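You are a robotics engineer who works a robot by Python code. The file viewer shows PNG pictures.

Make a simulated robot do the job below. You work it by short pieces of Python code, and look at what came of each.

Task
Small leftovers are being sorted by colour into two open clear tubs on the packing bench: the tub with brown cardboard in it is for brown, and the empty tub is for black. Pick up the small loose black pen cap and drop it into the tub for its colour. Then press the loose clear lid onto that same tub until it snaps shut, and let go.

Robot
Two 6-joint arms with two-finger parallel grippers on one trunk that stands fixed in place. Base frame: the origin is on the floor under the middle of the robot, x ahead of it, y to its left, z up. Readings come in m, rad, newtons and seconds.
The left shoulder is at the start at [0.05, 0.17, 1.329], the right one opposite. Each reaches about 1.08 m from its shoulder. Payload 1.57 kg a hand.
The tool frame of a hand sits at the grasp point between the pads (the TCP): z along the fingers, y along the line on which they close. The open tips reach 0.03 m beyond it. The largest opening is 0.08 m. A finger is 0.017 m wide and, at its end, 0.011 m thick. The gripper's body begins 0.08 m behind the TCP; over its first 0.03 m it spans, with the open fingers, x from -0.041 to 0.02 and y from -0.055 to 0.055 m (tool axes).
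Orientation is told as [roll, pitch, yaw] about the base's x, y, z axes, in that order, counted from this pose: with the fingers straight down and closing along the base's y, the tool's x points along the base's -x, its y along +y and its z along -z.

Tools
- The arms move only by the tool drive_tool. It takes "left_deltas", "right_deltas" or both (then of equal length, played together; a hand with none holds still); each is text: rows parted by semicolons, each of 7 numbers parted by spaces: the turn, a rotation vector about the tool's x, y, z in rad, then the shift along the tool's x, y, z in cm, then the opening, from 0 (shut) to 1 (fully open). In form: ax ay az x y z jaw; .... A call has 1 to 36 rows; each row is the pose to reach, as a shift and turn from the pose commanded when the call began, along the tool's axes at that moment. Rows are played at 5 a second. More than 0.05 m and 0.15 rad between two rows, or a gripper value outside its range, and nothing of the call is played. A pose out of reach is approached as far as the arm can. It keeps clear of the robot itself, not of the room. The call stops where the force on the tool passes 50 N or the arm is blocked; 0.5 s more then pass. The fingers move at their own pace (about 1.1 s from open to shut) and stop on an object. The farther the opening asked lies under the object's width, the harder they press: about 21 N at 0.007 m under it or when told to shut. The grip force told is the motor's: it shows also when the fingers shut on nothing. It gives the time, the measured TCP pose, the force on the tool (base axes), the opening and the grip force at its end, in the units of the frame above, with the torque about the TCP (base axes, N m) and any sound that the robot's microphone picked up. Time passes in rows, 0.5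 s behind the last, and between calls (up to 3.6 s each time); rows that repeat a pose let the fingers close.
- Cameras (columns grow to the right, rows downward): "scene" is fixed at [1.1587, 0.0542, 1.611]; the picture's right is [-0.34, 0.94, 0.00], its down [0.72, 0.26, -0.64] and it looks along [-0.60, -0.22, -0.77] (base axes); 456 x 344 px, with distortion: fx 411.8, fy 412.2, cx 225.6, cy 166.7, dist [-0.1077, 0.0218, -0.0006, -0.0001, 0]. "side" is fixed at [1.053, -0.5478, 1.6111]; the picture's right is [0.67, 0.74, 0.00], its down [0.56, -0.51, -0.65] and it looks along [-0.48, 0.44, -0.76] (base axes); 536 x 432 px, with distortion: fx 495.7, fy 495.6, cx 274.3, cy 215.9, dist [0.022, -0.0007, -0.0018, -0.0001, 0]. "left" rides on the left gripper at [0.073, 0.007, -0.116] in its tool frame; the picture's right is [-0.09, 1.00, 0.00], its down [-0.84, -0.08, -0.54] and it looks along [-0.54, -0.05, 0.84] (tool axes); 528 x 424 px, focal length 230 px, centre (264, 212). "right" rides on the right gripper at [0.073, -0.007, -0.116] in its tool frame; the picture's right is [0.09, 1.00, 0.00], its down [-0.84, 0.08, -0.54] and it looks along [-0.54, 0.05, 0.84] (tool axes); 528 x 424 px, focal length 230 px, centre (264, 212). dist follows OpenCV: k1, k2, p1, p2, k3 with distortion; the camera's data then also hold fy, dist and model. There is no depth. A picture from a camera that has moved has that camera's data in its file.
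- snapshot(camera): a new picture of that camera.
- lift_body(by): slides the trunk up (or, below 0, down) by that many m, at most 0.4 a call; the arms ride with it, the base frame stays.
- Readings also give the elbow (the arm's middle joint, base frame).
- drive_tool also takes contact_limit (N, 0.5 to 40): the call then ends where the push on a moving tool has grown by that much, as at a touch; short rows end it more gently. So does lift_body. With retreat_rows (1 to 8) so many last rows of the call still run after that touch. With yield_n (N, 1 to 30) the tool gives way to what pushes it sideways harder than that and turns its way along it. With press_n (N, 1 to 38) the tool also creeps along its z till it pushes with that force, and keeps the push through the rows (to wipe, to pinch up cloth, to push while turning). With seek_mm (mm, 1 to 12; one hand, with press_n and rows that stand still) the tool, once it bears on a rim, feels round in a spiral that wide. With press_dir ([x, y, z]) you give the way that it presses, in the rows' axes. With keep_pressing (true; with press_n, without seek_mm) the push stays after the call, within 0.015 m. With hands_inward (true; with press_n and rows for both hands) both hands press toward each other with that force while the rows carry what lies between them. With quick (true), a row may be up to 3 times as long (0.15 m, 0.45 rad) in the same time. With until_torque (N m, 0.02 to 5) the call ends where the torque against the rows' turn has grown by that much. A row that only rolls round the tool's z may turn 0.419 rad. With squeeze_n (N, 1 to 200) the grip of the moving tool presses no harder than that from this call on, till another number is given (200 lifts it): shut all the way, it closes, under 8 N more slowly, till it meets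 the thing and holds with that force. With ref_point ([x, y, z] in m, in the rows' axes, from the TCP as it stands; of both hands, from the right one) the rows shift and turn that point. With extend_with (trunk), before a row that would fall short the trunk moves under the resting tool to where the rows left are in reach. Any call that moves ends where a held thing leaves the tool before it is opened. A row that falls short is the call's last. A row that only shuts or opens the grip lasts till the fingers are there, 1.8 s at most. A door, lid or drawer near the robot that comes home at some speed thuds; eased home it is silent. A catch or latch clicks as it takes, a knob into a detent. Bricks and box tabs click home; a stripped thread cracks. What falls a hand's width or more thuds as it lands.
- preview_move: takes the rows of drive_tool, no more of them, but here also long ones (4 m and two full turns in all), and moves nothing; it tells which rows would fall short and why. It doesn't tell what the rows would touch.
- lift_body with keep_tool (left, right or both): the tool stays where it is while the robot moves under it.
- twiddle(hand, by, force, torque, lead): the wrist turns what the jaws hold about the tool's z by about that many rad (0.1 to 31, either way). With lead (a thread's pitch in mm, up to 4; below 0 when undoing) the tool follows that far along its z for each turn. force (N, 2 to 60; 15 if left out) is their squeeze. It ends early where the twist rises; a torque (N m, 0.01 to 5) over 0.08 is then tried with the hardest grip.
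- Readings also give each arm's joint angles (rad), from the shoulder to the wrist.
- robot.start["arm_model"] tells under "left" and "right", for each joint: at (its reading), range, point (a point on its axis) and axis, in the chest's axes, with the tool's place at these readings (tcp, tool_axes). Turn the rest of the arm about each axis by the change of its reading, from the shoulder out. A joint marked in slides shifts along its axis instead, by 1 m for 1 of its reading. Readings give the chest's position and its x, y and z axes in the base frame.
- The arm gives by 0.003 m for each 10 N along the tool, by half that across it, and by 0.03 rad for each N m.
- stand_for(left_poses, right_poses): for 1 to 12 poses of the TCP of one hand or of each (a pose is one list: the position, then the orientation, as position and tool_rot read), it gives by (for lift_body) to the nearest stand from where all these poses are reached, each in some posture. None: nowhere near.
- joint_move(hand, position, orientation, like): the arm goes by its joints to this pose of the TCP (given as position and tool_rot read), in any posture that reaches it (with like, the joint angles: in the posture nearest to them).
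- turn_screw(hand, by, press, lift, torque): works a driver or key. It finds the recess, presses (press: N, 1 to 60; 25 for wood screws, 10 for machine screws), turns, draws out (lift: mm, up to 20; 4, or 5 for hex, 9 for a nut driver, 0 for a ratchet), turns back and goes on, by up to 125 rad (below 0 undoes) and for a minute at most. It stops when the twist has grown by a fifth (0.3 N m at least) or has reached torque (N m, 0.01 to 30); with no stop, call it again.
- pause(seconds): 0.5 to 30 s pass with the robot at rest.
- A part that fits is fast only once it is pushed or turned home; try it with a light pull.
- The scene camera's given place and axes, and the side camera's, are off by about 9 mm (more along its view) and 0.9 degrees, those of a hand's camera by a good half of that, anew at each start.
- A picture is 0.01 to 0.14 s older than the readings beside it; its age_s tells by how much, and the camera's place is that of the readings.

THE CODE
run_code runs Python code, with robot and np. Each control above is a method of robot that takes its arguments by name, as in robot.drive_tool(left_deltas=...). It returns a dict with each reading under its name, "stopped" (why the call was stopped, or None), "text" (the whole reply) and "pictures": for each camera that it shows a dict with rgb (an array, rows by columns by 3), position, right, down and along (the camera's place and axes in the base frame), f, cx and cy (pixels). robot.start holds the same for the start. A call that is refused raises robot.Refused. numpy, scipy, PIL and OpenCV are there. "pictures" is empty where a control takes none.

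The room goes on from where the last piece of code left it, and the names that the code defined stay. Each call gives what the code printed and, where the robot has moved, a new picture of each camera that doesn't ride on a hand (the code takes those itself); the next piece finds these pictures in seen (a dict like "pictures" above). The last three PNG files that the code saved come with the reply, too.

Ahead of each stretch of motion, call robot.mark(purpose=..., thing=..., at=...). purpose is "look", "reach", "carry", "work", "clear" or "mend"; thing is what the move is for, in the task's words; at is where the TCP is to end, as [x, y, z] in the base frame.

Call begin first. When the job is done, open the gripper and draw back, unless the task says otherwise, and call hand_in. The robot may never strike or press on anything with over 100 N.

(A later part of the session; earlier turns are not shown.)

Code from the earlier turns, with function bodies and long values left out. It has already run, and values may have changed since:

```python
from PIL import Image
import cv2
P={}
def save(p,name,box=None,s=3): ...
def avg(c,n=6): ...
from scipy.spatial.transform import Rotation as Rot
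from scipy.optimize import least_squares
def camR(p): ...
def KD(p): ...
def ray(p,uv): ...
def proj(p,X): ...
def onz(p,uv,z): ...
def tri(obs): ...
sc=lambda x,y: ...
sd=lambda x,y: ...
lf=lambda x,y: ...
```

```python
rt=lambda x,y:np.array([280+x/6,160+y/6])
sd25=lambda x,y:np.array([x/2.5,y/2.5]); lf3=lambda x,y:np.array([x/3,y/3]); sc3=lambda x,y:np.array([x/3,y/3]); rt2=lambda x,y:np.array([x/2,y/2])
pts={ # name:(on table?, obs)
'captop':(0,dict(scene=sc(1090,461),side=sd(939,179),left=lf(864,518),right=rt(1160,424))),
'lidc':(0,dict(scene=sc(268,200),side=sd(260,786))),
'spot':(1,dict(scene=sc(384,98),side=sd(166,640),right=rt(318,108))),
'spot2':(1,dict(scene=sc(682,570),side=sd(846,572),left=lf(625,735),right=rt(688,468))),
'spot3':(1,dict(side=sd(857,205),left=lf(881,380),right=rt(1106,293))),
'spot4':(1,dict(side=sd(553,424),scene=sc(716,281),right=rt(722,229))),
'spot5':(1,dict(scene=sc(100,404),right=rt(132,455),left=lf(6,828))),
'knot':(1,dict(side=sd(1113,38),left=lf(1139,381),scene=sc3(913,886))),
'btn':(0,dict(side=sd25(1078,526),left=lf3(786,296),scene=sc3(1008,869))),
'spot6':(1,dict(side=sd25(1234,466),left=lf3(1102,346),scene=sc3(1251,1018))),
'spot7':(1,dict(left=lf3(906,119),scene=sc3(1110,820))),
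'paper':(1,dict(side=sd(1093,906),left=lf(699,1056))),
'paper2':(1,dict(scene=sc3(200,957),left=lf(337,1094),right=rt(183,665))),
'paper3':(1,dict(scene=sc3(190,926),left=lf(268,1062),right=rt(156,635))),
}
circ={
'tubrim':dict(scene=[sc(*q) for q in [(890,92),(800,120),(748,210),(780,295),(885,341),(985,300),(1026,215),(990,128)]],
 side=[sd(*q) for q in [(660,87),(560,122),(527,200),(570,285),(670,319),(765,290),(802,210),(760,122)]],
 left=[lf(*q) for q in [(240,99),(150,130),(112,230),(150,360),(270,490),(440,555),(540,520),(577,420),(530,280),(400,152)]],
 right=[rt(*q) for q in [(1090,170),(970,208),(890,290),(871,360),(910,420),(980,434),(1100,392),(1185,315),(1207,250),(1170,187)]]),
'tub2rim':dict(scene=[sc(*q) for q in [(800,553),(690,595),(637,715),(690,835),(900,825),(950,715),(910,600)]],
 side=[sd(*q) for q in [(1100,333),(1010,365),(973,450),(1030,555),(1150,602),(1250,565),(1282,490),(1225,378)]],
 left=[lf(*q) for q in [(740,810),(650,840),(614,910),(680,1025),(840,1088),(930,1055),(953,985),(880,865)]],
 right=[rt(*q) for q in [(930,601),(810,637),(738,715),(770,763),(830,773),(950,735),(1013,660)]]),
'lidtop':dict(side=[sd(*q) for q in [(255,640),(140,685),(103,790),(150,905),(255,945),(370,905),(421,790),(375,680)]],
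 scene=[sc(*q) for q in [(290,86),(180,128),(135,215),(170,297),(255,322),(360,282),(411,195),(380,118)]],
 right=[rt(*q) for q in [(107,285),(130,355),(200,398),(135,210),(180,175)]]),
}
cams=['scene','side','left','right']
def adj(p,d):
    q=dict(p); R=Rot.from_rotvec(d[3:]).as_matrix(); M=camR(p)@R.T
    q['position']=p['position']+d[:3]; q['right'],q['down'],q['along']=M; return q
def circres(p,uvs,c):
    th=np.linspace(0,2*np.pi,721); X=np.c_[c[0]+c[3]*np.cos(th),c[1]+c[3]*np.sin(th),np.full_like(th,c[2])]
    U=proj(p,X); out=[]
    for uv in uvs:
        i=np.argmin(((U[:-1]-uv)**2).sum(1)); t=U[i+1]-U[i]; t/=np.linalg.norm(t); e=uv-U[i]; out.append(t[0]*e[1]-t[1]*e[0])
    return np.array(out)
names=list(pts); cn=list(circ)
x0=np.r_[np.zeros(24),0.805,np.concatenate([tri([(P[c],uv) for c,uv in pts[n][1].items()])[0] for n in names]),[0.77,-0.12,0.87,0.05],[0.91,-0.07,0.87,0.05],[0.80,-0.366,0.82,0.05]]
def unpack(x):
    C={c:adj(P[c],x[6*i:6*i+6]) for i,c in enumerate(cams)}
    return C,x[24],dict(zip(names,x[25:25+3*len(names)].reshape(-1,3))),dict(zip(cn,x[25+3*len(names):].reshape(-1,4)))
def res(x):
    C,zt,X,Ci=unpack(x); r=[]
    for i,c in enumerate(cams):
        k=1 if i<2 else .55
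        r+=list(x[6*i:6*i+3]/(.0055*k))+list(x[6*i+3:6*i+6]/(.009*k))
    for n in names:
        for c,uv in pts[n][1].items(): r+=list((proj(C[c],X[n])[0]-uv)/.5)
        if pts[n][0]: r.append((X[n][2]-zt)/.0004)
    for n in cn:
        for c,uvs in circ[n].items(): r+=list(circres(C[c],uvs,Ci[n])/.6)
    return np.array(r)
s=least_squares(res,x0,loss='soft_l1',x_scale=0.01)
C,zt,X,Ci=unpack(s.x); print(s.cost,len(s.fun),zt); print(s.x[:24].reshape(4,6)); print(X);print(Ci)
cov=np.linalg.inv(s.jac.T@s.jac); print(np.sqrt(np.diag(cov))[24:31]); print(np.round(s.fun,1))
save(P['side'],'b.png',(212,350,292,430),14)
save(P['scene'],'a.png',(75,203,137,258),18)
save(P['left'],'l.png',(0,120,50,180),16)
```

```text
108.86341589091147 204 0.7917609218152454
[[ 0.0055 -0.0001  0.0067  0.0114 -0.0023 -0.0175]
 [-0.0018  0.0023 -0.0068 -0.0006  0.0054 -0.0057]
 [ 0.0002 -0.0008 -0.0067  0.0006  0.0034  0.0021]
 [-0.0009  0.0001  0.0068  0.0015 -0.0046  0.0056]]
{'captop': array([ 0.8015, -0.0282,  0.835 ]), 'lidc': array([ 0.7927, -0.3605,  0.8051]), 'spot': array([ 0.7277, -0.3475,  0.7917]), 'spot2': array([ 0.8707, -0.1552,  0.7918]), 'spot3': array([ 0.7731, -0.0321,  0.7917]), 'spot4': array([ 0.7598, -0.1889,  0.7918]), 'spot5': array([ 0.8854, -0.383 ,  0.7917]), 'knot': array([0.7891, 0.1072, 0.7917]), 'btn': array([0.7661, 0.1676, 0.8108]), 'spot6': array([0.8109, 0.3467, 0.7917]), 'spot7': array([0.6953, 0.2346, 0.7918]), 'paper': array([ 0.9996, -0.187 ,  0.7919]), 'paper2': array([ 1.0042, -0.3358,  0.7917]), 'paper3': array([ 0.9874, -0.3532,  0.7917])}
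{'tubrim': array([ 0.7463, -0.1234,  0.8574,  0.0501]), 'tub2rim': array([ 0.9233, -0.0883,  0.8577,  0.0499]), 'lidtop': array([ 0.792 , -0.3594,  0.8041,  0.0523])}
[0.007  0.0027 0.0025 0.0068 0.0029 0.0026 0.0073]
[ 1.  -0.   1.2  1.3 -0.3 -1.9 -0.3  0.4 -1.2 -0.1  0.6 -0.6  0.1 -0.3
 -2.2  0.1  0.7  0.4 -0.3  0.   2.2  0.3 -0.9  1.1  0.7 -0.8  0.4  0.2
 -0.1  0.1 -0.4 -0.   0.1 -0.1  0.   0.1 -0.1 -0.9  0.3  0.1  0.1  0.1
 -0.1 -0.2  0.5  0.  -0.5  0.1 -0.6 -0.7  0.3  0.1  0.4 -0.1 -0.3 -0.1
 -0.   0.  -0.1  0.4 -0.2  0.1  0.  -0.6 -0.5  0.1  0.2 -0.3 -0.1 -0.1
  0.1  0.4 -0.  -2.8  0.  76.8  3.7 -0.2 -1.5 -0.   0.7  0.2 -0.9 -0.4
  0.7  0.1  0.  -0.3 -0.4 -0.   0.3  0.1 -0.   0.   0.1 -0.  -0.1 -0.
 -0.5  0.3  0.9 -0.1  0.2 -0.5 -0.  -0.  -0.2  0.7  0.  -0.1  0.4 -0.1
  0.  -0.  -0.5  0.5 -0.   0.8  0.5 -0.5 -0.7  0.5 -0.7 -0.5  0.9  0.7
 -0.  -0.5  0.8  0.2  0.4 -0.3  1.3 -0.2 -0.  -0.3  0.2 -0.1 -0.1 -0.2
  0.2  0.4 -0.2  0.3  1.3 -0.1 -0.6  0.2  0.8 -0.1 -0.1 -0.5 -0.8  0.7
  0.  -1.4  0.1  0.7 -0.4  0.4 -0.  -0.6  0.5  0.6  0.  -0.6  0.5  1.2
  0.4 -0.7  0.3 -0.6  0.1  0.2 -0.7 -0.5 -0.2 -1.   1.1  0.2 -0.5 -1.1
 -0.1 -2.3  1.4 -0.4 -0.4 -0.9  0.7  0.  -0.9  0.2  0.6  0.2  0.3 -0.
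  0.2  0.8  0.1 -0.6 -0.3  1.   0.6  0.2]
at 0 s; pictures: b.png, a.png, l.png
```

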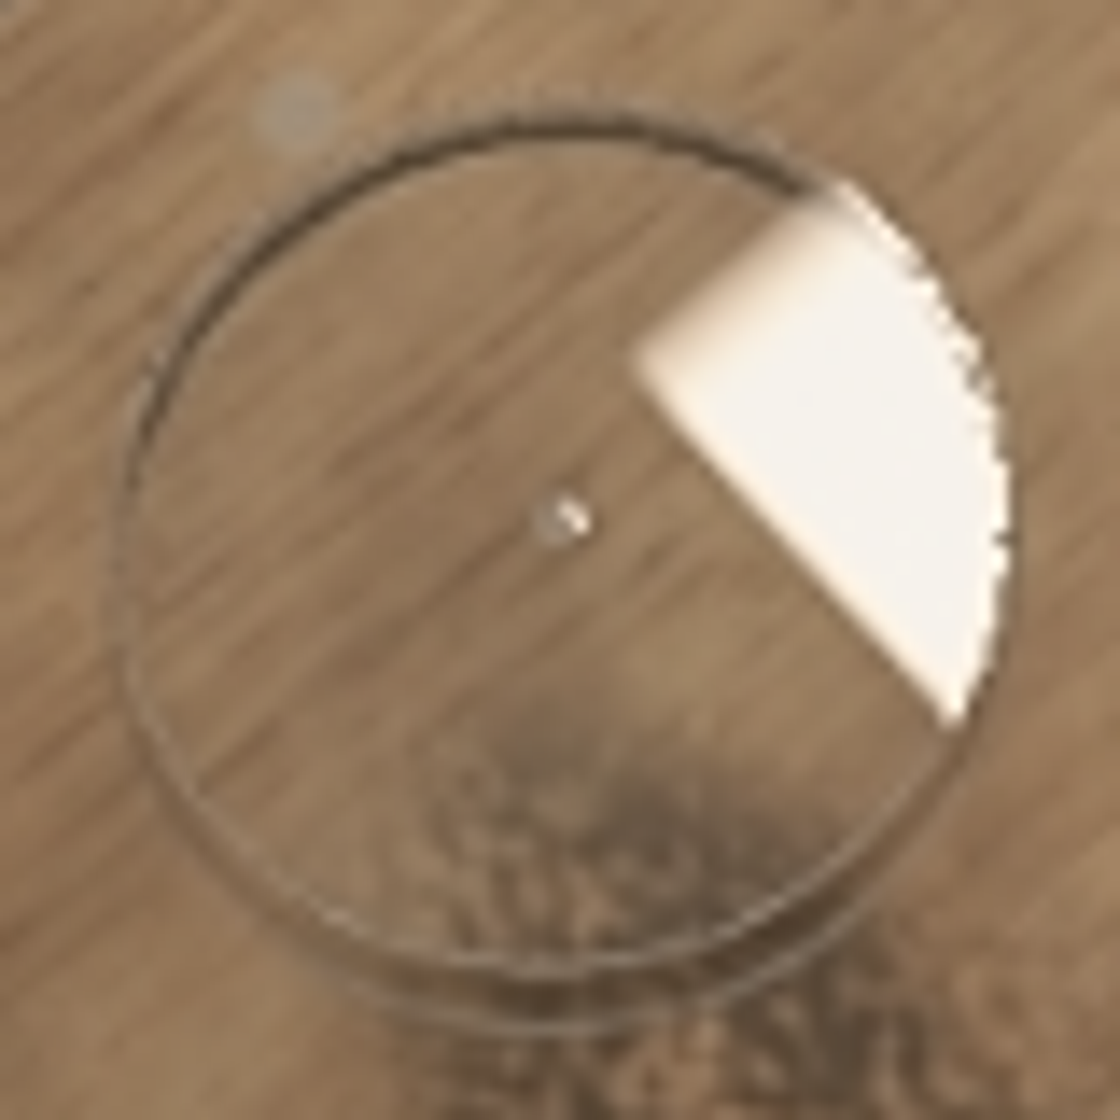

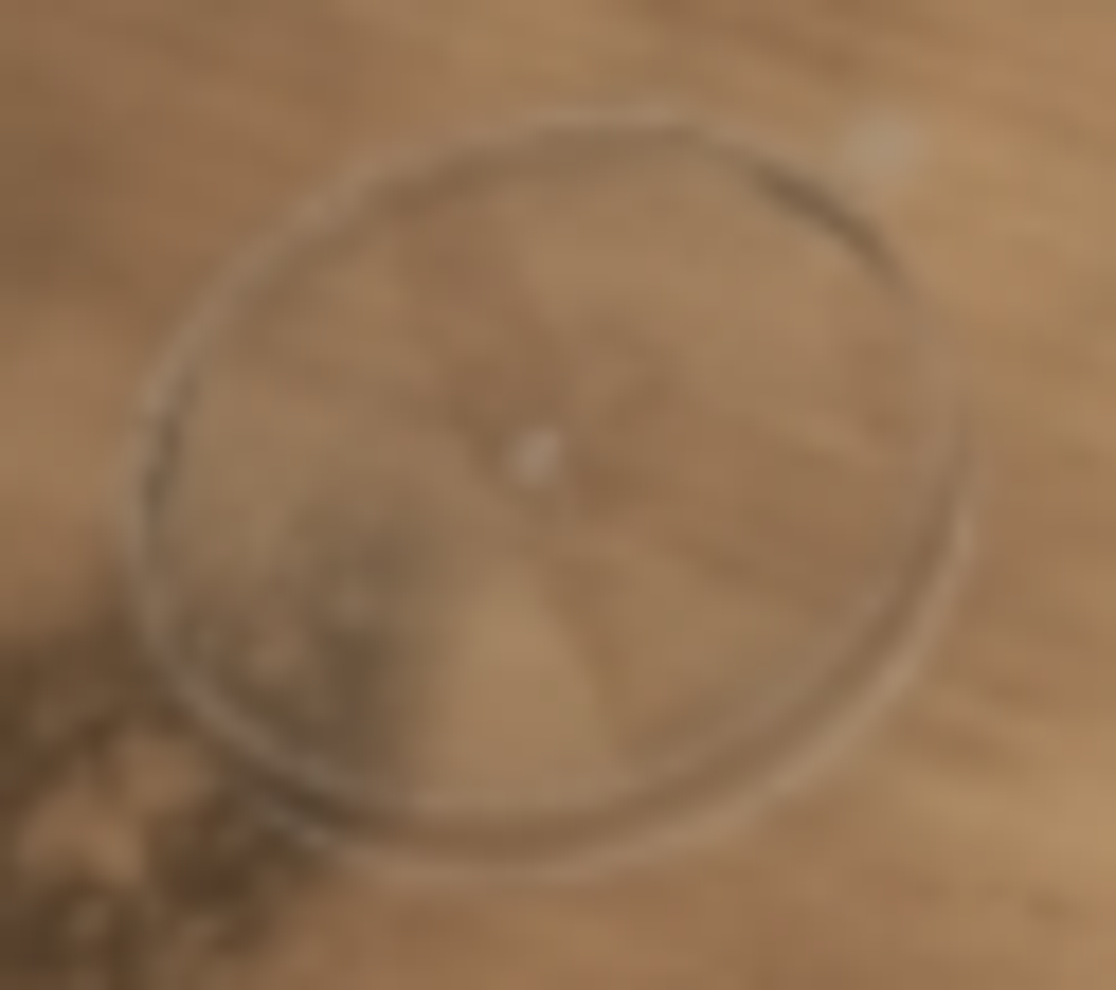

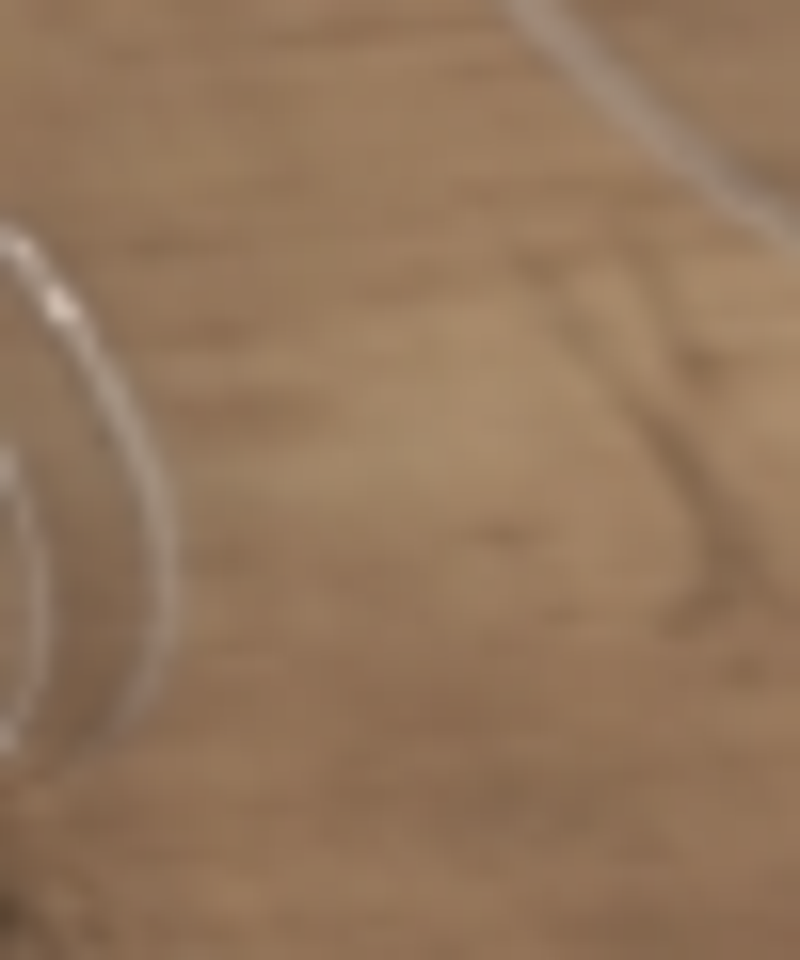

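```python
del pts['spot5'][1]['left']
s=least_squares(res,s.x,loss='soft_l1',x_scale=0.01)
s=least_squares(res,s.x,x_scale=0.01)
C,zt,X,Ci=unpack(s.x); print(s.cost,len(s.fun),zt); print(s.x[:24].reshape(4,6)); print(X['captop'],X['lidc']);print(Ci)
print('edge',onz(C['side'],[sd(800,0),sd(0,648)],zt))
R0=np.diag([-1.,1,-1])
def Rof(rpy): return Rot.from_euler('xyz',rpy).as_matrix()@R0
def rpyof(R): return Rot.from_matrix(R@R0.T).as_euler('xyz')
def rows(p0,Ra,poses):
    out=[]
    for p,R,j in poses:
        rv=Rot.from_matrix(Ra.T@R).as_rotvec(); d=Ra.T@(np.array(p)-p0)*100
        out.append(' '.join('%.4f'%v for v in [*rv,*d,j]))
    return '; '.join(out)
st=robot.start
pl=np.array(st['left_position']);Rl=Rof(st['left_tool_rot']);pr=np.array(st['right_position']);Rr=Rof(st['right_tool_rot'])
print(robot.preview_move(left_deltas=rows(pl,Rl,[([0.80,-0.03,1.109],Rl,1),([0.80,-0.03,1.08],Rl,1),([0.80,-0.03,0.95],Rl,1)]))['text'])
print(robot.preview_move(left_deltas=rows(pl,Rl,[([0.80,-0.03,0.95],Rl,1)]),right_deltas=rows(pr,Rr,[(pr+[0,0,0.95-1.1093],Rr,1)]))['text'])
for t in [0,0.1,0.2,0.3]:
    RL=Rot.from_rotvec([-t,0,0]).as_matrix()@Rof([0,0,-np.pi/2]); RR=Rot.from_rotvec([t,0,0]).as_matrix()@Rof([0,0,np.pi/2])
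    print(t,RL[:,2],RL[:,0],rpyof(RL),rpyof(RR))
    z=1.329-0.22*np.cos(t)
    print(robot.preview_move(left_deltas=rows(pl,Rl,[([0.792,-0.36+0.057,z],RL,.5),([0.746,-0.123+0.057,z],RL,.5)]),right_deltas=rows(pr,Rr,[([0.792,-0.36-0.057,z],RR,.5),([0.746,-0.123-0.057,z],RR,.5)]))['text'])
```

```text
1475.237735254519 202 0.8044457527181812
[[ 0.0025 -0.0045 -0.0014  0.0028  0.0049 -0.0147]
 [-0.0023  0.01   -0.0052 -0.0118  0.0089 -0.0002]
 [ 0.0002  0.0013 -0.0064 -0.0194  0.0007 -0.0065]
 [-0.0003 -0.0029  0.0084  0.0008 -0.0117  0.0101]]
[ 0.7997 -0.0357  0.8413] [ 0.7918 -0.3656  0.8169]
{'tubrim': array([ 0.7448, -0.13  ,  0.8637,  0.0499]), 'tub2rim': array([ 0.9201, -0.0955,  0.8656,  0.0493]), 'lidtop': array([ 0.7909, -0.3646,  0.8151,  0.0515])}
edge [[ 0.6901  0.0155  0.8044]
 [ 0.6915 -0.3969  0.8044]]
left hand would fall short: row 2, 3 (row 2: the arm can't take that pose from this posture; short by 0.03 m and 0.0 rad; no clear posture reaches the last pose from here; with extend_with the robot looks for a place from which the rows are in reach)
left hand would fall short: row 1 (row 1: the arm can't take that pose from this posture; short by 0.254 m and 0.0 rad; no clear posture reaches the last pose from here; with extend_with the robot looks for a place from which the rows are in reach)
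right hand would fall short: row 1 (row 1: the arm can't take that pose from this posture; short by 0.159 m and 0.0 rad; no clear posture reaches the last pose from here; with extend_with the robot looks for a place from which the rows are in reach)
0 [ 0.  0. -1.] [-0.  1.  0.] [ 0.      0.     -1.5708] [0.     0.     1.5708]
left hand would fall short: row 1, 2 (row 1: joint 2, 3 at its end (1 is at the shoulder); short by 0.007 m and 0.017 rad; another posture of the arm reaches the last pose; with extend_with the robot looks for a place from which the rows are in reach)
right hand would fall short: row 2 (row 2: the arm can't take that pose from this posture; short by 0.144 m and 0.0 rad; no clear posture reaches the last pose from here; with extend_with the robot looks for a place from which the rows are in reach)
0.1 [ 0.     -0.0998 -0.995 ] [-0.      0.995  -0.0998] [-0.     -0.1    -1.5708] [ 0.     -0.1     1.5708]
left hand would fall short: row 2 (row 2: the arm can't take that pose from this posture; short by 0.013 m and 0.0 rad; another posture of the arm reaches the last pose; with extend_with the robot looks for a place from which the rows are in reach)
right hand would fall short: row 2 (row 2: the arm can't take that pose from this posture; short by 0.144 m and 0.0 rad; no clear posture reaches the last pose from here; it does with the tool turned by [-0.262, 0.0, 0.0] rad about the base axes; with extend_with the robot looks for a place from which the rows are in reach)
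0.2 [ 0.     -0.1987 -0.9801] [-0.      0.9801 -0.1987] [ 0.     -0.2    -1.5708] [ 0.     -0.2     1.5708]
left hand would fall short: row 2 (row 2: the arm can't take that pose from this posture; short by 0.013 m and 0.0 rad; another posture of the arm reaches the last pose; with extend_with the robot looks for a place from which the rows are in reach)
right hand would fall short: row 2 (row 2: the arm can't take that pose from this posture; short by 0.144 m and 0.0 rad; no clear posture reaches the last pose from here; with extend_with the robot looks for a place from which the rows are in reach)
0.3 [ 0.     -0.2955 -0.9553] [-0.      0.9553 -0.2955] [ 0.     -0.3    -1.5708] [ 0.     -0.3     1.5708]
left hand would fall short: row 2 (row 2: the arm can't take that pose from this posture; short by 0.013 m and 0.0 rad; another posture of the arm reaches the last pose; with extend_with the robot looks for a place from which the rows are in reach)
right hand would fall short: row 2 (row 2: the arm can't take that pose from this posture; short by 0.132 m and 0.0 rad; no clear posture reaches the last pose from here; with extend_with the robot looks for a place from which the rows are in reach)
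at 0 s; pictures: scene, side
```

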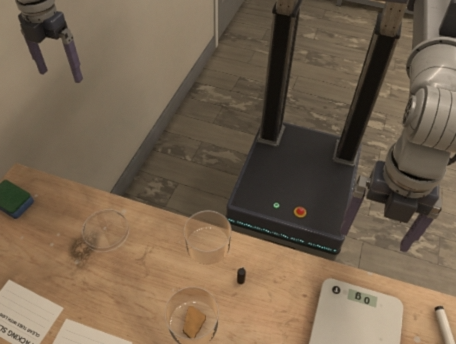

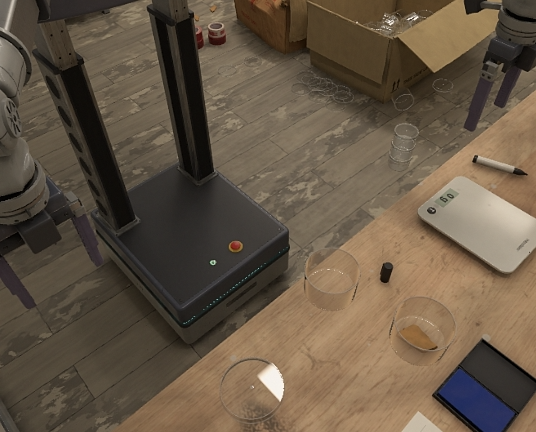

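```python
pts['spot5'][1]['left']=lf(6,828); pts['knot'][1]['left']=lf3(688,349)
s=least_squares(res,x0,loss='soft_l1',x_scale=0.01)
s=least_squares(res,s.x,x_scale=0.01)
C,zt,X,Ci=unpack(s.x); print(s.cost,len(s.fun),zt); print(s.x[:24].reshape(4,6)); print(X['captop'],X['lidc']);print(Ci)
print('edge',onz(C['side'],[sd(800,0),sd(0,648)],zt))
from scipy.spatial.transform import Slerp
def interp(a,b,n):
    sl=Slerp([0,1],Rot.from_matrix([a[1],b[1]]))
    return [(np.array(a[0])*(1-u)+np.array(b[0])*u,sl(u).as_matrix(),a[2]*(1-u)+b[2]*u) for u in np.arange(1,n+1)/n]
def pair(c,t,yaw,h=0.057,z=None):
    Z=Rot.from_rotvec([0,0,yaw]).as_matrix()
    RL=Z@Rot.from_rotvec([-t,0,0]).as_matrix()@Rof([0,0,-np.pi/2]); RR=Z@Rot.from_rotvec([t,0,0]).as_matrix()@Rof([0,0,np.pi/2])
    if z is None: z=1.329-0.22*np.cos(t)
    c=np.array([c[0],c[1],z]); return (c+Z@[0,h,0],RL,.5),(c-Z@[0,h,0],RR,.5)
for yaw in [0,0.3]:
  for t in [0,0.1,0.2,0.3]:
    a=pair([0.792,-0.36],t,yaw);b=pair([0.746,-0.123],t,yaw)
    L=interp((pl,Rl,1),a[0],18)+interp(a[0],b[0],18); Rr_=interp((pr,Rr,1),a[1],18)+interp(a[1],b[1],18)
    print(yaw,t,robot.preview_move(left_deltas=rows(pl,Rl,L),right_deltas=rows(pr,Rr,Rr_))['text'])
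```

```text
34.75047059339758 204 0.7923502853932508
[[ 0.0052  0.0001  0.0072  0.0115 -0.0025 -0.0171]
 [-0.0024  0.0028 -0.0067 -0.0004  0.0048 -0.0056]
 [ 0.0001 -0.0011 -0.0061  0.0012  0.0039  0.0031]
 [-0.001   0.0003  0.0059  0.0029 -0.0059  0.0058]]
[ 0.8015 -0.0281  0.8356] [ 0.7928 -0.3602  0.8056]
{'tubrim': array([ 0.7463, -0.1233,  0.858 ,  0.0501]), 'tub2rim': array([ 0.9232, -0.088 ,  0.8582,  0.0498]), 'lidtop': array([ 0.7922, -0.3591,  0.8045,  0.0522])}
edge [[ 0.6896  0.0301  0.7924]
 [ 0.6909 -0.3911  0.7924]]
0 0 left hand would fall short: row 18 (row 18: joint 2, 3 at its end (1 is at the shoulder); short by 0.009 m and 0.035 rad; another posture of the arm reaches the last pose; with extend_with the robot looks for a place from which the rows are in reach)
right hand would fall short: row 33, 34, 35, 36 (row 33: the arm can't take that pose from this posture; short by 0.014 m and 0.0 rad; no clear posture reaches the last pose from here; with extend_with the robot looks for a place from which the rows are in reach)
0 0.1 right hand would fall short: row 33, 34, 35, 36 (row 33: the arm can't take that pose from this posture; short by 0.014 m and 0.0 rad; no clear posture reaches the last pose from here; it does with the tool turned by [-0.262, 0.0, 0.0] rad about the base axes; with extend_with the robot looks for a place from which the rows are in reach)
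0 0.2 right hand would fall short: row 33, 34, 35, 36 (row 33: the arm can't take that pose from this posture; short by 0.014 m and 0.0 rad; no clear posture reaches the last pose from here; with extend_with the robot looks for a place from which the rows are in reach)
0 0.3 left hand would fall short: row 5, 6, 7, 8, 9, 10, 11, 12, 13, 14 (row 5: the arm can't take that pose from this posture; short by 0.026 m and 0.087 rad; another posture of the arm reaches the last pose; with extend_with the robot looks for a place from which the rows are in reach)
right hand would fall short: row 5, 6, 7, 8, 9, 10, 11, 12, 13, 14, 15, 16, 33, 34, 35, 36 (row 5: the arm can't take that pose from this posture; short by 0.011 m and 0.087 rad; no clear posture reaches the last pose from here; with extend_with the robot looks for a place from which the rows are in reach)
0.3 0 right hand would fall short: row 33, 34, 35, 36 (row 33: the arm can't take that pose from this posture; short by 0.014 m and 0.0 rad; no clear posture reaches the last pose from here; with extend_with the robot looks for a place from which the rows are in reach)
0.3 0.1 right hand would fall short: row 33, 34, 35, 36 (row 33: the arm can't take that pose from this posture; short by 0.014 m and 0.0 rad; no clear posture reaches the last pose from here; it does with the tool turned by [-0.244, -0.07, 0.0] rad about the base axes; with extend_with the robot looks for a place from which the rows are in reach)
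0.3 0.2 right hand would fall short: row 33, 34, 35, 36 (row 33: the arm can't take that pose from this posture; short by 0.014 m and 0.0 rad; no clear posture reaches the last pose from here; with extend_with the robot looks for a place from which the rows are in reach)
0.3 0.3 left hand would fall short: row 4, 5, 6, 7, 8, 9, 10, 11, 12, 13, 14, 15 (row 4: the arm can't take that pose from this posture; short by 0.009 m and 0.017 rad; another posture of the arm reaches the last pose; with extend_with the robot looks for a place from which the rows are in reach)
right hand would fall short: row 5, 6, 7, 8, 9, 10, 11, 12, 13, 14, 15, 16, 33, 34, 35, 36 (row 5: the arm can't take that pose from this posture; short by 0.012 m and 0.105 rad; no clear posture reaches the last pose from here; with extend_with the robot looks for a place from which the rows are in reach)
at 0 s; pictures: scene, side
```

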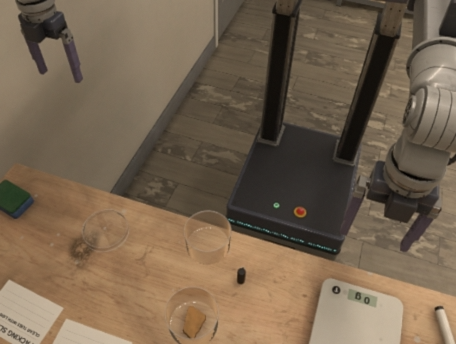

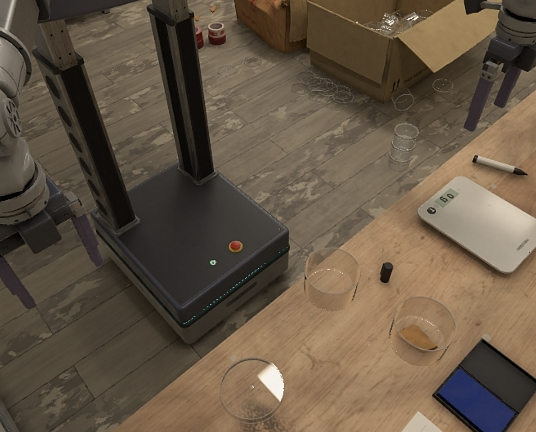

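```python
def pv(L=None,R=None):
    k={}
    if L: k['left_deltas']=rows(pl,Rl,L)
    if R: k['right_deltas']=rows(pr,Rr,R)
    r=robot.preview_move(**k); return r
r=pv(R=interp((pr,Rr,1),([0.746,-0.10,pr[2]],Rr,1),30)); print({k:v for k,v in r.items() if k!='pictures'})
for t in [0,0.2]:
    a=pair([0.792,-0.36],t,0);b=pair([0.746,-0.123],t,0)
    print(t,'R only',pv(R=interp((pr,Rr,1),a[1],18)+interp(a[1],b[1],18))['text'])
    print(t,'R only direct',pv(R=interp((pr,Rr,1),b[1],18))['text'])
    print(t,'both direct',pv(L=interp((pl,Rl,1),b[0],18),R=interp((pr,Rr,1),b[1],18))['text'])
    print(t,'both 14+10',pv(L=interp((pl,Rl,1),a[0],14)+interp(a[0],b[0],10),R=interp((pr,Rr,1),a[1],14)+interp(a[1],b[1],10))['text'])
    f=lambda q,z:[q[0][0],q[0][1],z,*rpyof(q[1])]
    print(robot.stand_for(left_poses=[f(a[0],.825)],right_poses=[f(a[1],.825)])['text'])
    print(robot.stand_for(left_poses=[f(b[0],.89)],right_poses=[f(b[1],.89)])['text'])
```

```text
{'stopped': None, 'text': 'every row is in reach', 'every row is in reach': ''}
0 R only right hand would fall short: row 33, 34, 35, 36 (row 33: the arm can't take that pose from this posture; short by 0.014 m and 0.0 rad; no clear posture reaches the last pose from here; with extend_with the robot looks for a place from which the rows are in reach)
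0 R only direct right hand would fall short: row 16, 17, 18 (row 16: the arm can't take that pose from this posture; short by 0.01 m and 0.052 rad; no clear posture reaches the last pose from here; with extend_with the robot looks for a place from which the rows are in reach)
0 both direct right hand would fall short: row 16, 17, 18 (row 16: the arm can't take that pose from this posture; short by 0.01 m and 0.052 rad; no clear posture reaches the last pose from here; with extend_with the robot looks for a place from which the rows are in reach)
0 both 14+10 left hand would fall short: row 14 (row 14: joint 2, 3 at its end (1 is at the shoulder); short by 0.01 m and 0.035 rad; another posture of the arm reaches the last pose; with extend_with the robot looks for a place from which the rows are in reach)
by: None
by: None
0.2 R only right hand would fall short: row 33, 34, 35, 36 (row 33: the arm can't take that pose from this posture; short by 0.014 m and 0.0 rad; no clear posture reaches the last pose from here; with extend_with the robot looks for a place from which the rows are in reach)
0.2 R only direct right hand would fall short: row 8, 9, 10, 11, 12, 13, 14, 15, 16, 17, 18 (row 8: the arm can't take that pose from this posture; short by 0.02 m and 0.087 rad; no clear posture reaches the last pose from here; with extend_with the robot looks for a place from which the rows are in reach)
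0.2 both direct right hand would fall short: row 8, 9, 10, 11, 12, 13, 14, 15, 16, 17, 18 (row 8: the arm can't take that pose from this posture; short by 0.02 m and 0.087 rad; no clear posture reaches the last pose from here; with extend_with the robot looks for a place from which the rows are in reach)
0.2 both 14+10 every row is in reach
by: None
by: None
at 0 s; pictures: scene, side
```

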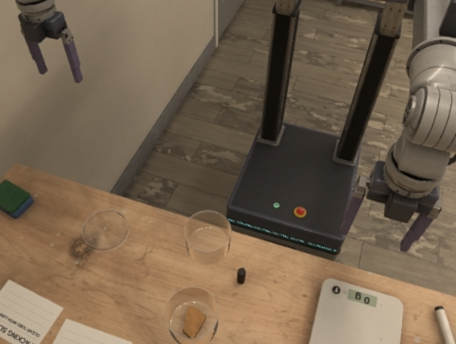

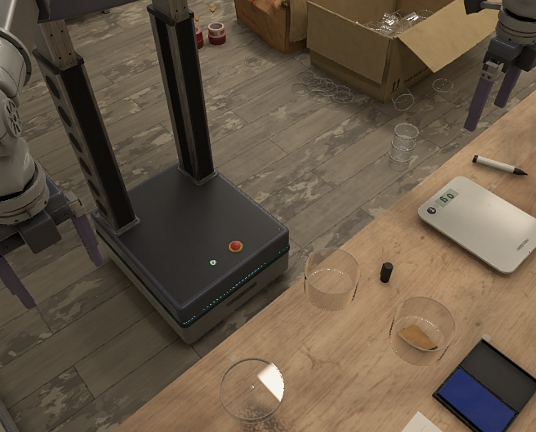

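```python
LW=0.22
def fixz(p0,Ra,poses):
    zw=p0[2]-LW*Ra[2,2]
    return [(np.array([p[0],p[1],zw+LW*R[2,2]]),R,j) for p,R,j in poses]
Rl=Rof([0,0,0]);Rr=Rof([0,0,0])
def pv(L=None,R=None):
    k={}
    if L: k['left_deltas']=rows(pl,Rl,fixz(pl,Rl,L))
    if R: k['right_deltas']=rows(pr,Rr,fixz(pr,Rr,R))
    r=robot.preview_move(**k); return r
for yaw in [0,0.2]:
  for t in [0,0.1,0.2,0.3]:
    a=pair([0.792,-0.36],t,yaw);b=pair([0.746,-0.123],t,yaw)
    print(yaw,t,pv(interp((pl,Rl,1),a[0],18)+interp(a[0],b[0],18),interp((pr,Rr,1),a[1],18)+interp(a[1],b[1],18))['text'])
for t in [0,0.1,0.2]:
    a=pair([0.746,-0.123],t,0,h=0.10);b=pair([0.746,-0.123],t,0,h=0.01)
    print('close',t,pv(interp((pl,Rl,1),a[0],18)+interp(a[0],b[0],18),interp((pr,Rr,1),a[1],18)+interp(a[1],b[1],18))['text'])
```

```text
0 0 left hand would fall short: row 18 (row 18: joint 2, 3 at its end (1 is at the shoulder); short by 0.01 m and 0.035 rad; another posture of the arm reaches the last pose; with extend_with the robot looks for a place from which the rows are in reach)
0 0.1 every row is in reach
0 0.2 every row is in reach
0 0.3 every row is in reach
0.2 0 every row is in reach
0.2 0.1 every row is in reach
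0.2 0.2 every row is in reach
0.2 0.3 every row is in reach
close 0 every row is in reach
close 0.1 left hand would fall short: row 35 (row 35: the arm would meet the other arm; short by 0.005 m and 0.0 rad; another posture of the arm reaches the last pose; with extend_with the robot looks for a place from which the rows are in reach)
close 0.2 every row is in reach
at 0 s; pictures: scene, side
```

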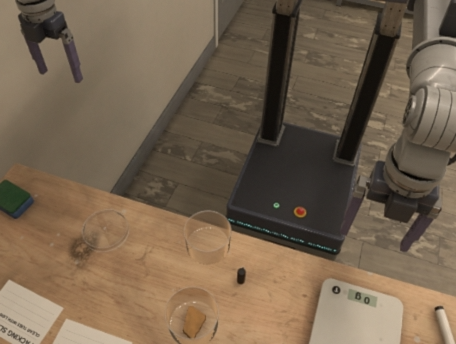

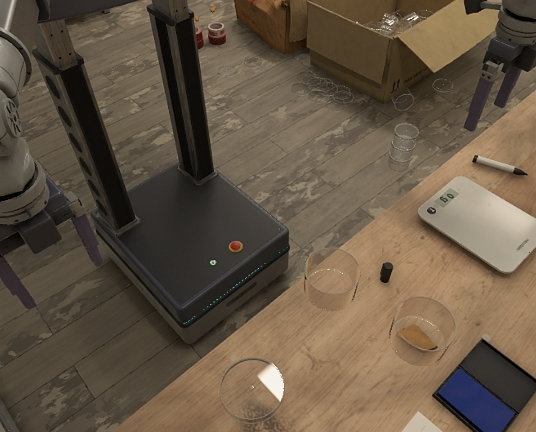

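```python
for t in [0,0.1,0.2,0.3,0.4,0.5]:
    a=pair([pl[0],pl[1]],t,0,h=0.22);b=pair([pl[0],pl[1]],t,0,h=0.04)
    print('close',t,pv(None,interp((pr,Rr,1),a[1],18)+interp(a[1],b[1],18))['text'])
```

```text
close 0 right hand would fall short: row 34, 35, 36 (row 34: the arm would meet the other arm; short by 0.012 m and 0.0 rad; no clear posture reaches the last pose from here; with extend_with the robot looks for a place from which the rows are in reach)
close 0.1 right hand would fall short: row 35, 36 (row 35: the arm would meet the other arm; short by 0.004 m and 0.0 rad; no clear posture reaches the last pose from here; with extend_with the robot looks for a place from which the rows are in reach)
close 0.2 every row is in reach
close 0.3 every row is in reach
close 0.4 every row is in reach
close 0.5 every row is in reach
at 0 s; pictures: scene, side
```

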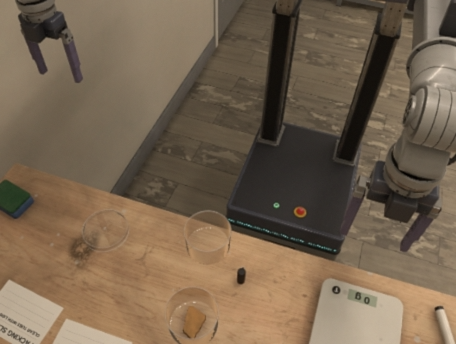

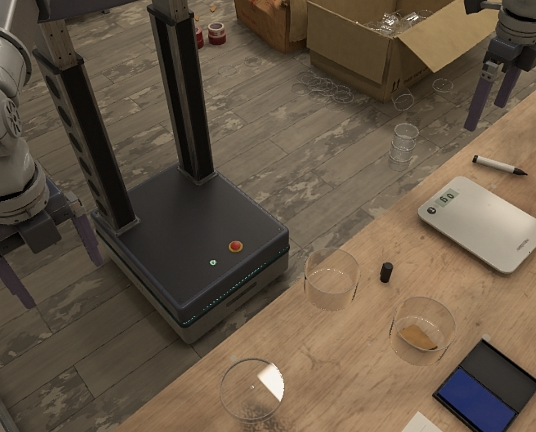

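```python
cmd={'left':(pl.copy(),Rof([0,0,0]),1.0),'right':(pr.copy(),Rof([0,0,0]),1.0)}
last=dict(st)
def smooth(a,b,n):
    sl=Slerp([0,1],Rot.from_matrix([a[1],b[1]]))
    us=0.5-0.5*np.cos(np.pi*np.arange(1,n+1)/n)
    return [(np.array(a[0])*(1-u)+np.array(b[0])*u,sl(min(u,1)).as_matrix(),a[2]*(1-u)+b[2]*u) for u in us]
def show(r):
    global last
    last.update(r)
    print('\n'.join(l for l in r['text'].split('\n') if not any(k in l for k in ['elbow','chest axes','trunk travel'])))
def mk(L=None,R=None):
    k={};new={}
    for h,Q in (('left',L),('right',R)):
        if Q:
            Q=fixz(cmd[h][0],cmd[h][1],Q); k[h+'_deltas']=rows(cmd[h][0],cmd[h][1],Q); new[h]=Q[-1]
    return k,new
def drive(L=None,R=None,**kw):
    k,new=mk(L,R); r=robot.drive_tool(**k,**kw); cmd.update(new); show(r); return r
def lift(by,**kw):
    r=robot.lift_body(by=by,**kw)
    for h in cmd: cmd[h]=(cmd[h][0]+[0,0,by],cmd[h][1],cmd[h][2])
    show(r); return r
shots=[]
def shot(cs,n=4):
    d={c:avg(c,n) for c in cs}; d['state']={k:v for k,v in last.items() if k not in('pictures','text')}; shots.append(d); return d
robot.mark(purpose='reach',thing='black pen cap',at=[0.8015,-0.028,0.836])
drive(L=smooth(cmd['left'],([0.8015,-0.028,0],Rof([0,0,0]),0.55),8))
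S1=shot(['left','scene','side'])
lift(-0.205)
S2=shot(['left','right','scene','side'])
save(S1['left'],'a.png',s=2.5);save(S2['left'],'l.png',s=2.5);save(S2['right'],'r.png',s=2.5)
```

```text
time_s: 3.1
left_position: [0.8006, -0.0272, 1.1085]
left_tool_rot: [0.001, 0.001, 0.002]
left_wrist_force: [0.3, -0.1, 0.2]
left_ft_torque: [-0.03, 0.01, 0.03]
left_grip_width: 0.0429
left_grasp_force: 0.1
left_joint angles: [-0.258, 0.0, 0.18, 0.195, 0.0, -1.573, 0.258]
right_position: [0.6148, -0.5049, 1.1063]
right_tool_rot: [-0.002, 0.002, 0.001]
right_wrist_force: [0.3, 0.4, -1.0]
right_ft_torque: [0.02, 0.03, -0.02]
right_grip_width: 0.0799
right_grasp_force: 0.0
right_joint angles: [0.536, 0.0, 0.129, 0.126, 0.0, -1.571, -0.536]
left joints allow a turn about the tool's z of: [3.142, -2.618]
chest position: [0.0008, -0.0014, 1.3288]
time_s: 5.9
left_position: [0.8008, -0.0273, 0.9041]
left_tool_rot: [0.0, 0.001, 0.002]
left_wrist_force: [0.5, 0.0, -0.9]
left_ft_torque: [-0.01, 0.01, 0.02]
left_grip_width: 0.0429
left_grasp_force: 0.0
left_joint angles: [-0.257, 0.0, 0.18, 0.197, 0.0, -1.573, 0.258]
right_position: [0.614, -0.5043, 0.9019]
right_tool_rot: [-0.002, 0.002, 0.001]
right_wrist_force: [-0.4, 0.6, 0.8]
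right_ft_torque: [0.04, -0.01, 0.02]
right_grip_width: 0.0799
right_grasp_force: 0.1
right_joint angles: [0.536, 0.0, 0.129, 0.126, 0.0, -1.571, -0.536]
chest position: [0.0004, -0.0014, 1.1225]
at 6 s; pictures: scene, side, a.png, l.png, r.png
```

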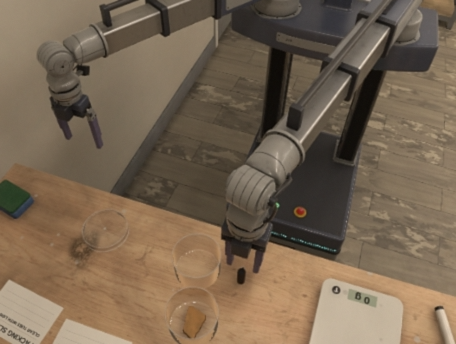

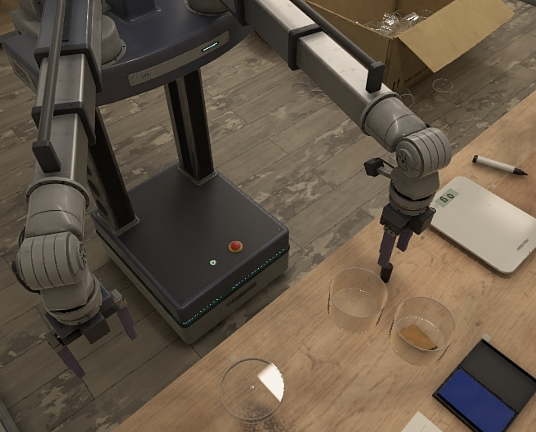

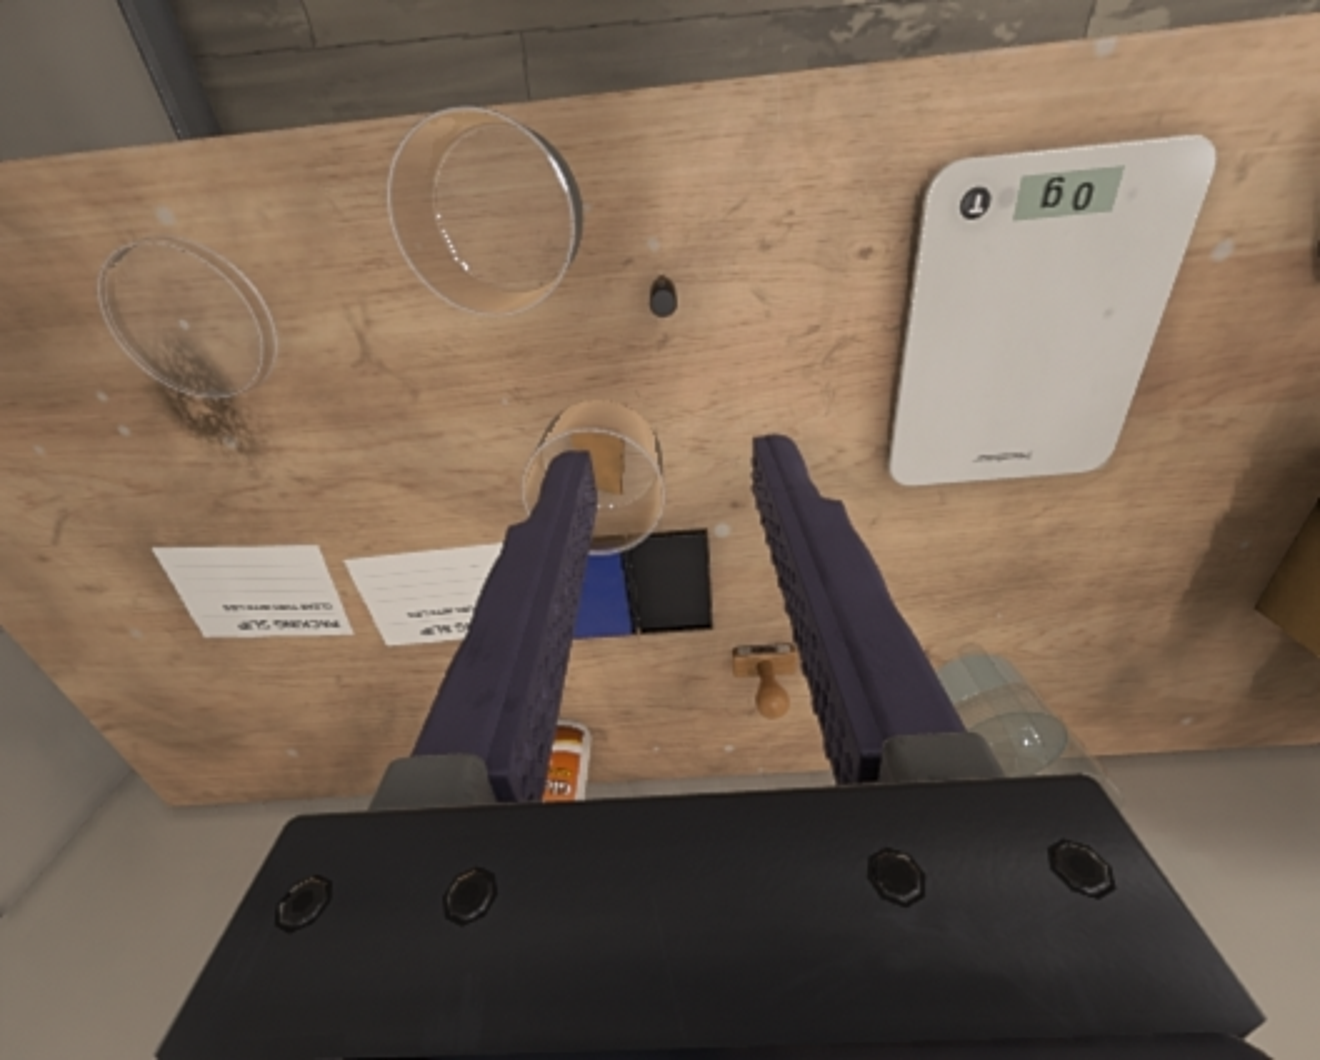

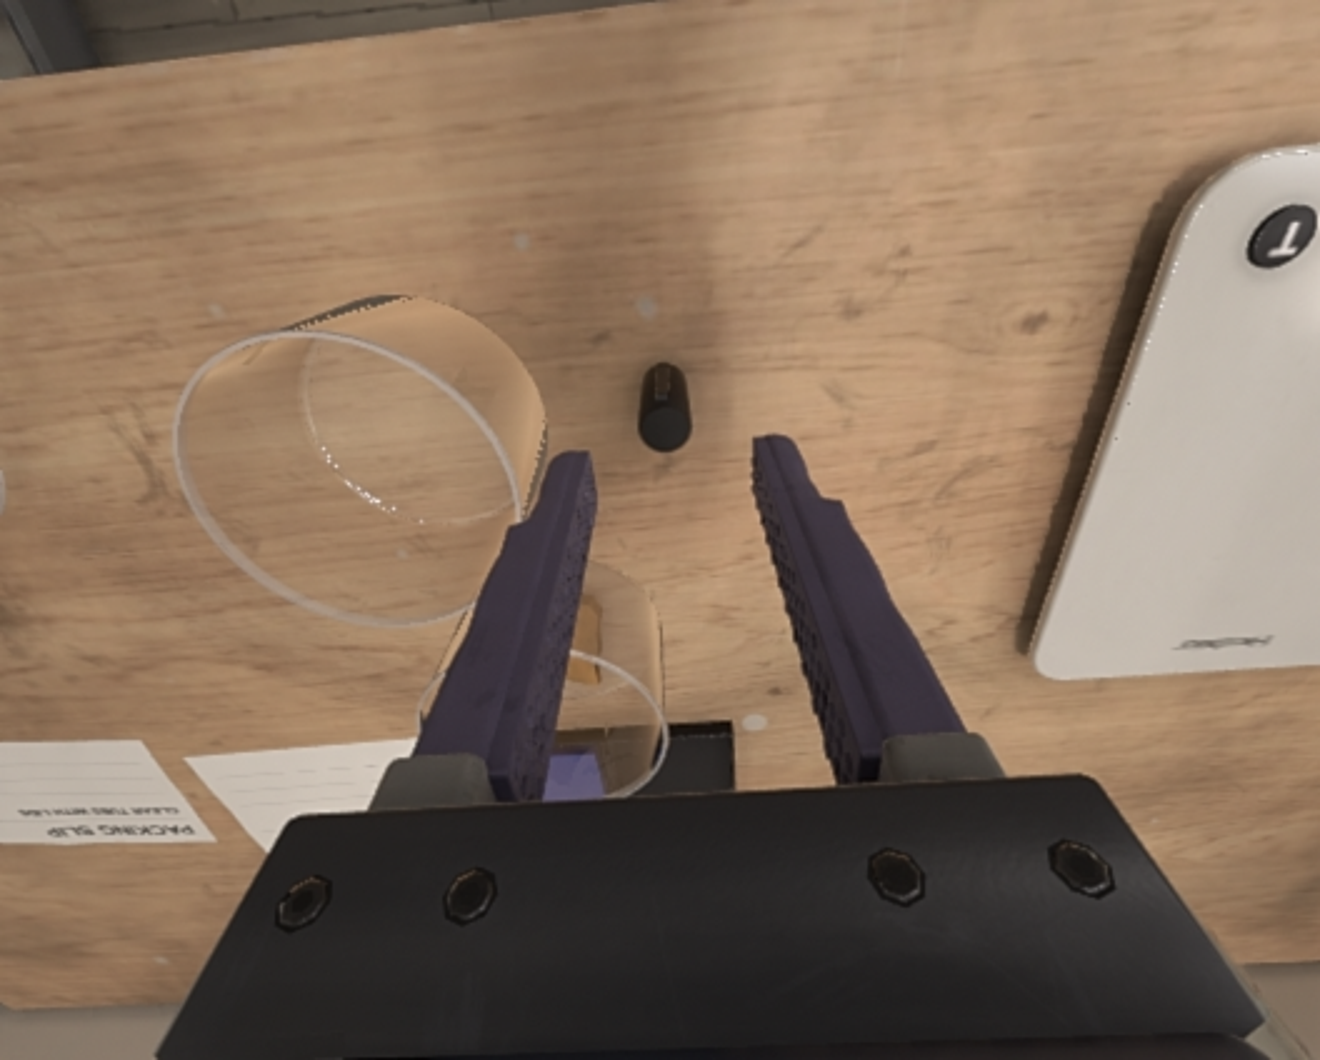

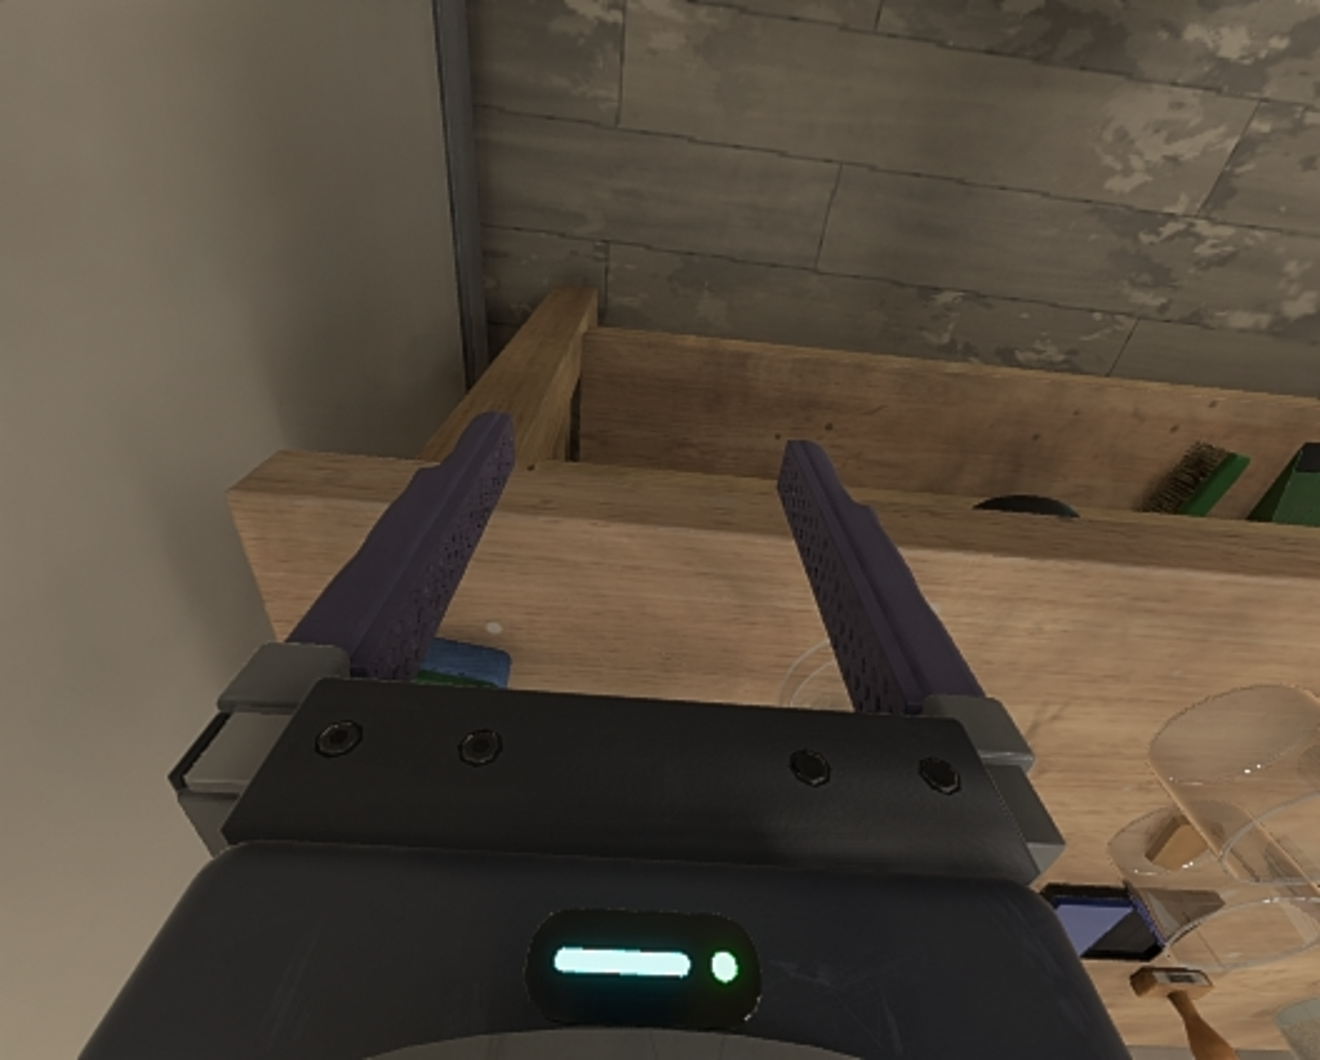

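```python
save(S1['scene'],'a.png',(60,150,300,344),5)
save(S2['scene'],'b.png',(20,30,300,344),4)
save(S2['side'],'c.png',(30,140,480,432),3.5)
```

```text
at 6 s; pictures: a.png, b.png, c.png
```

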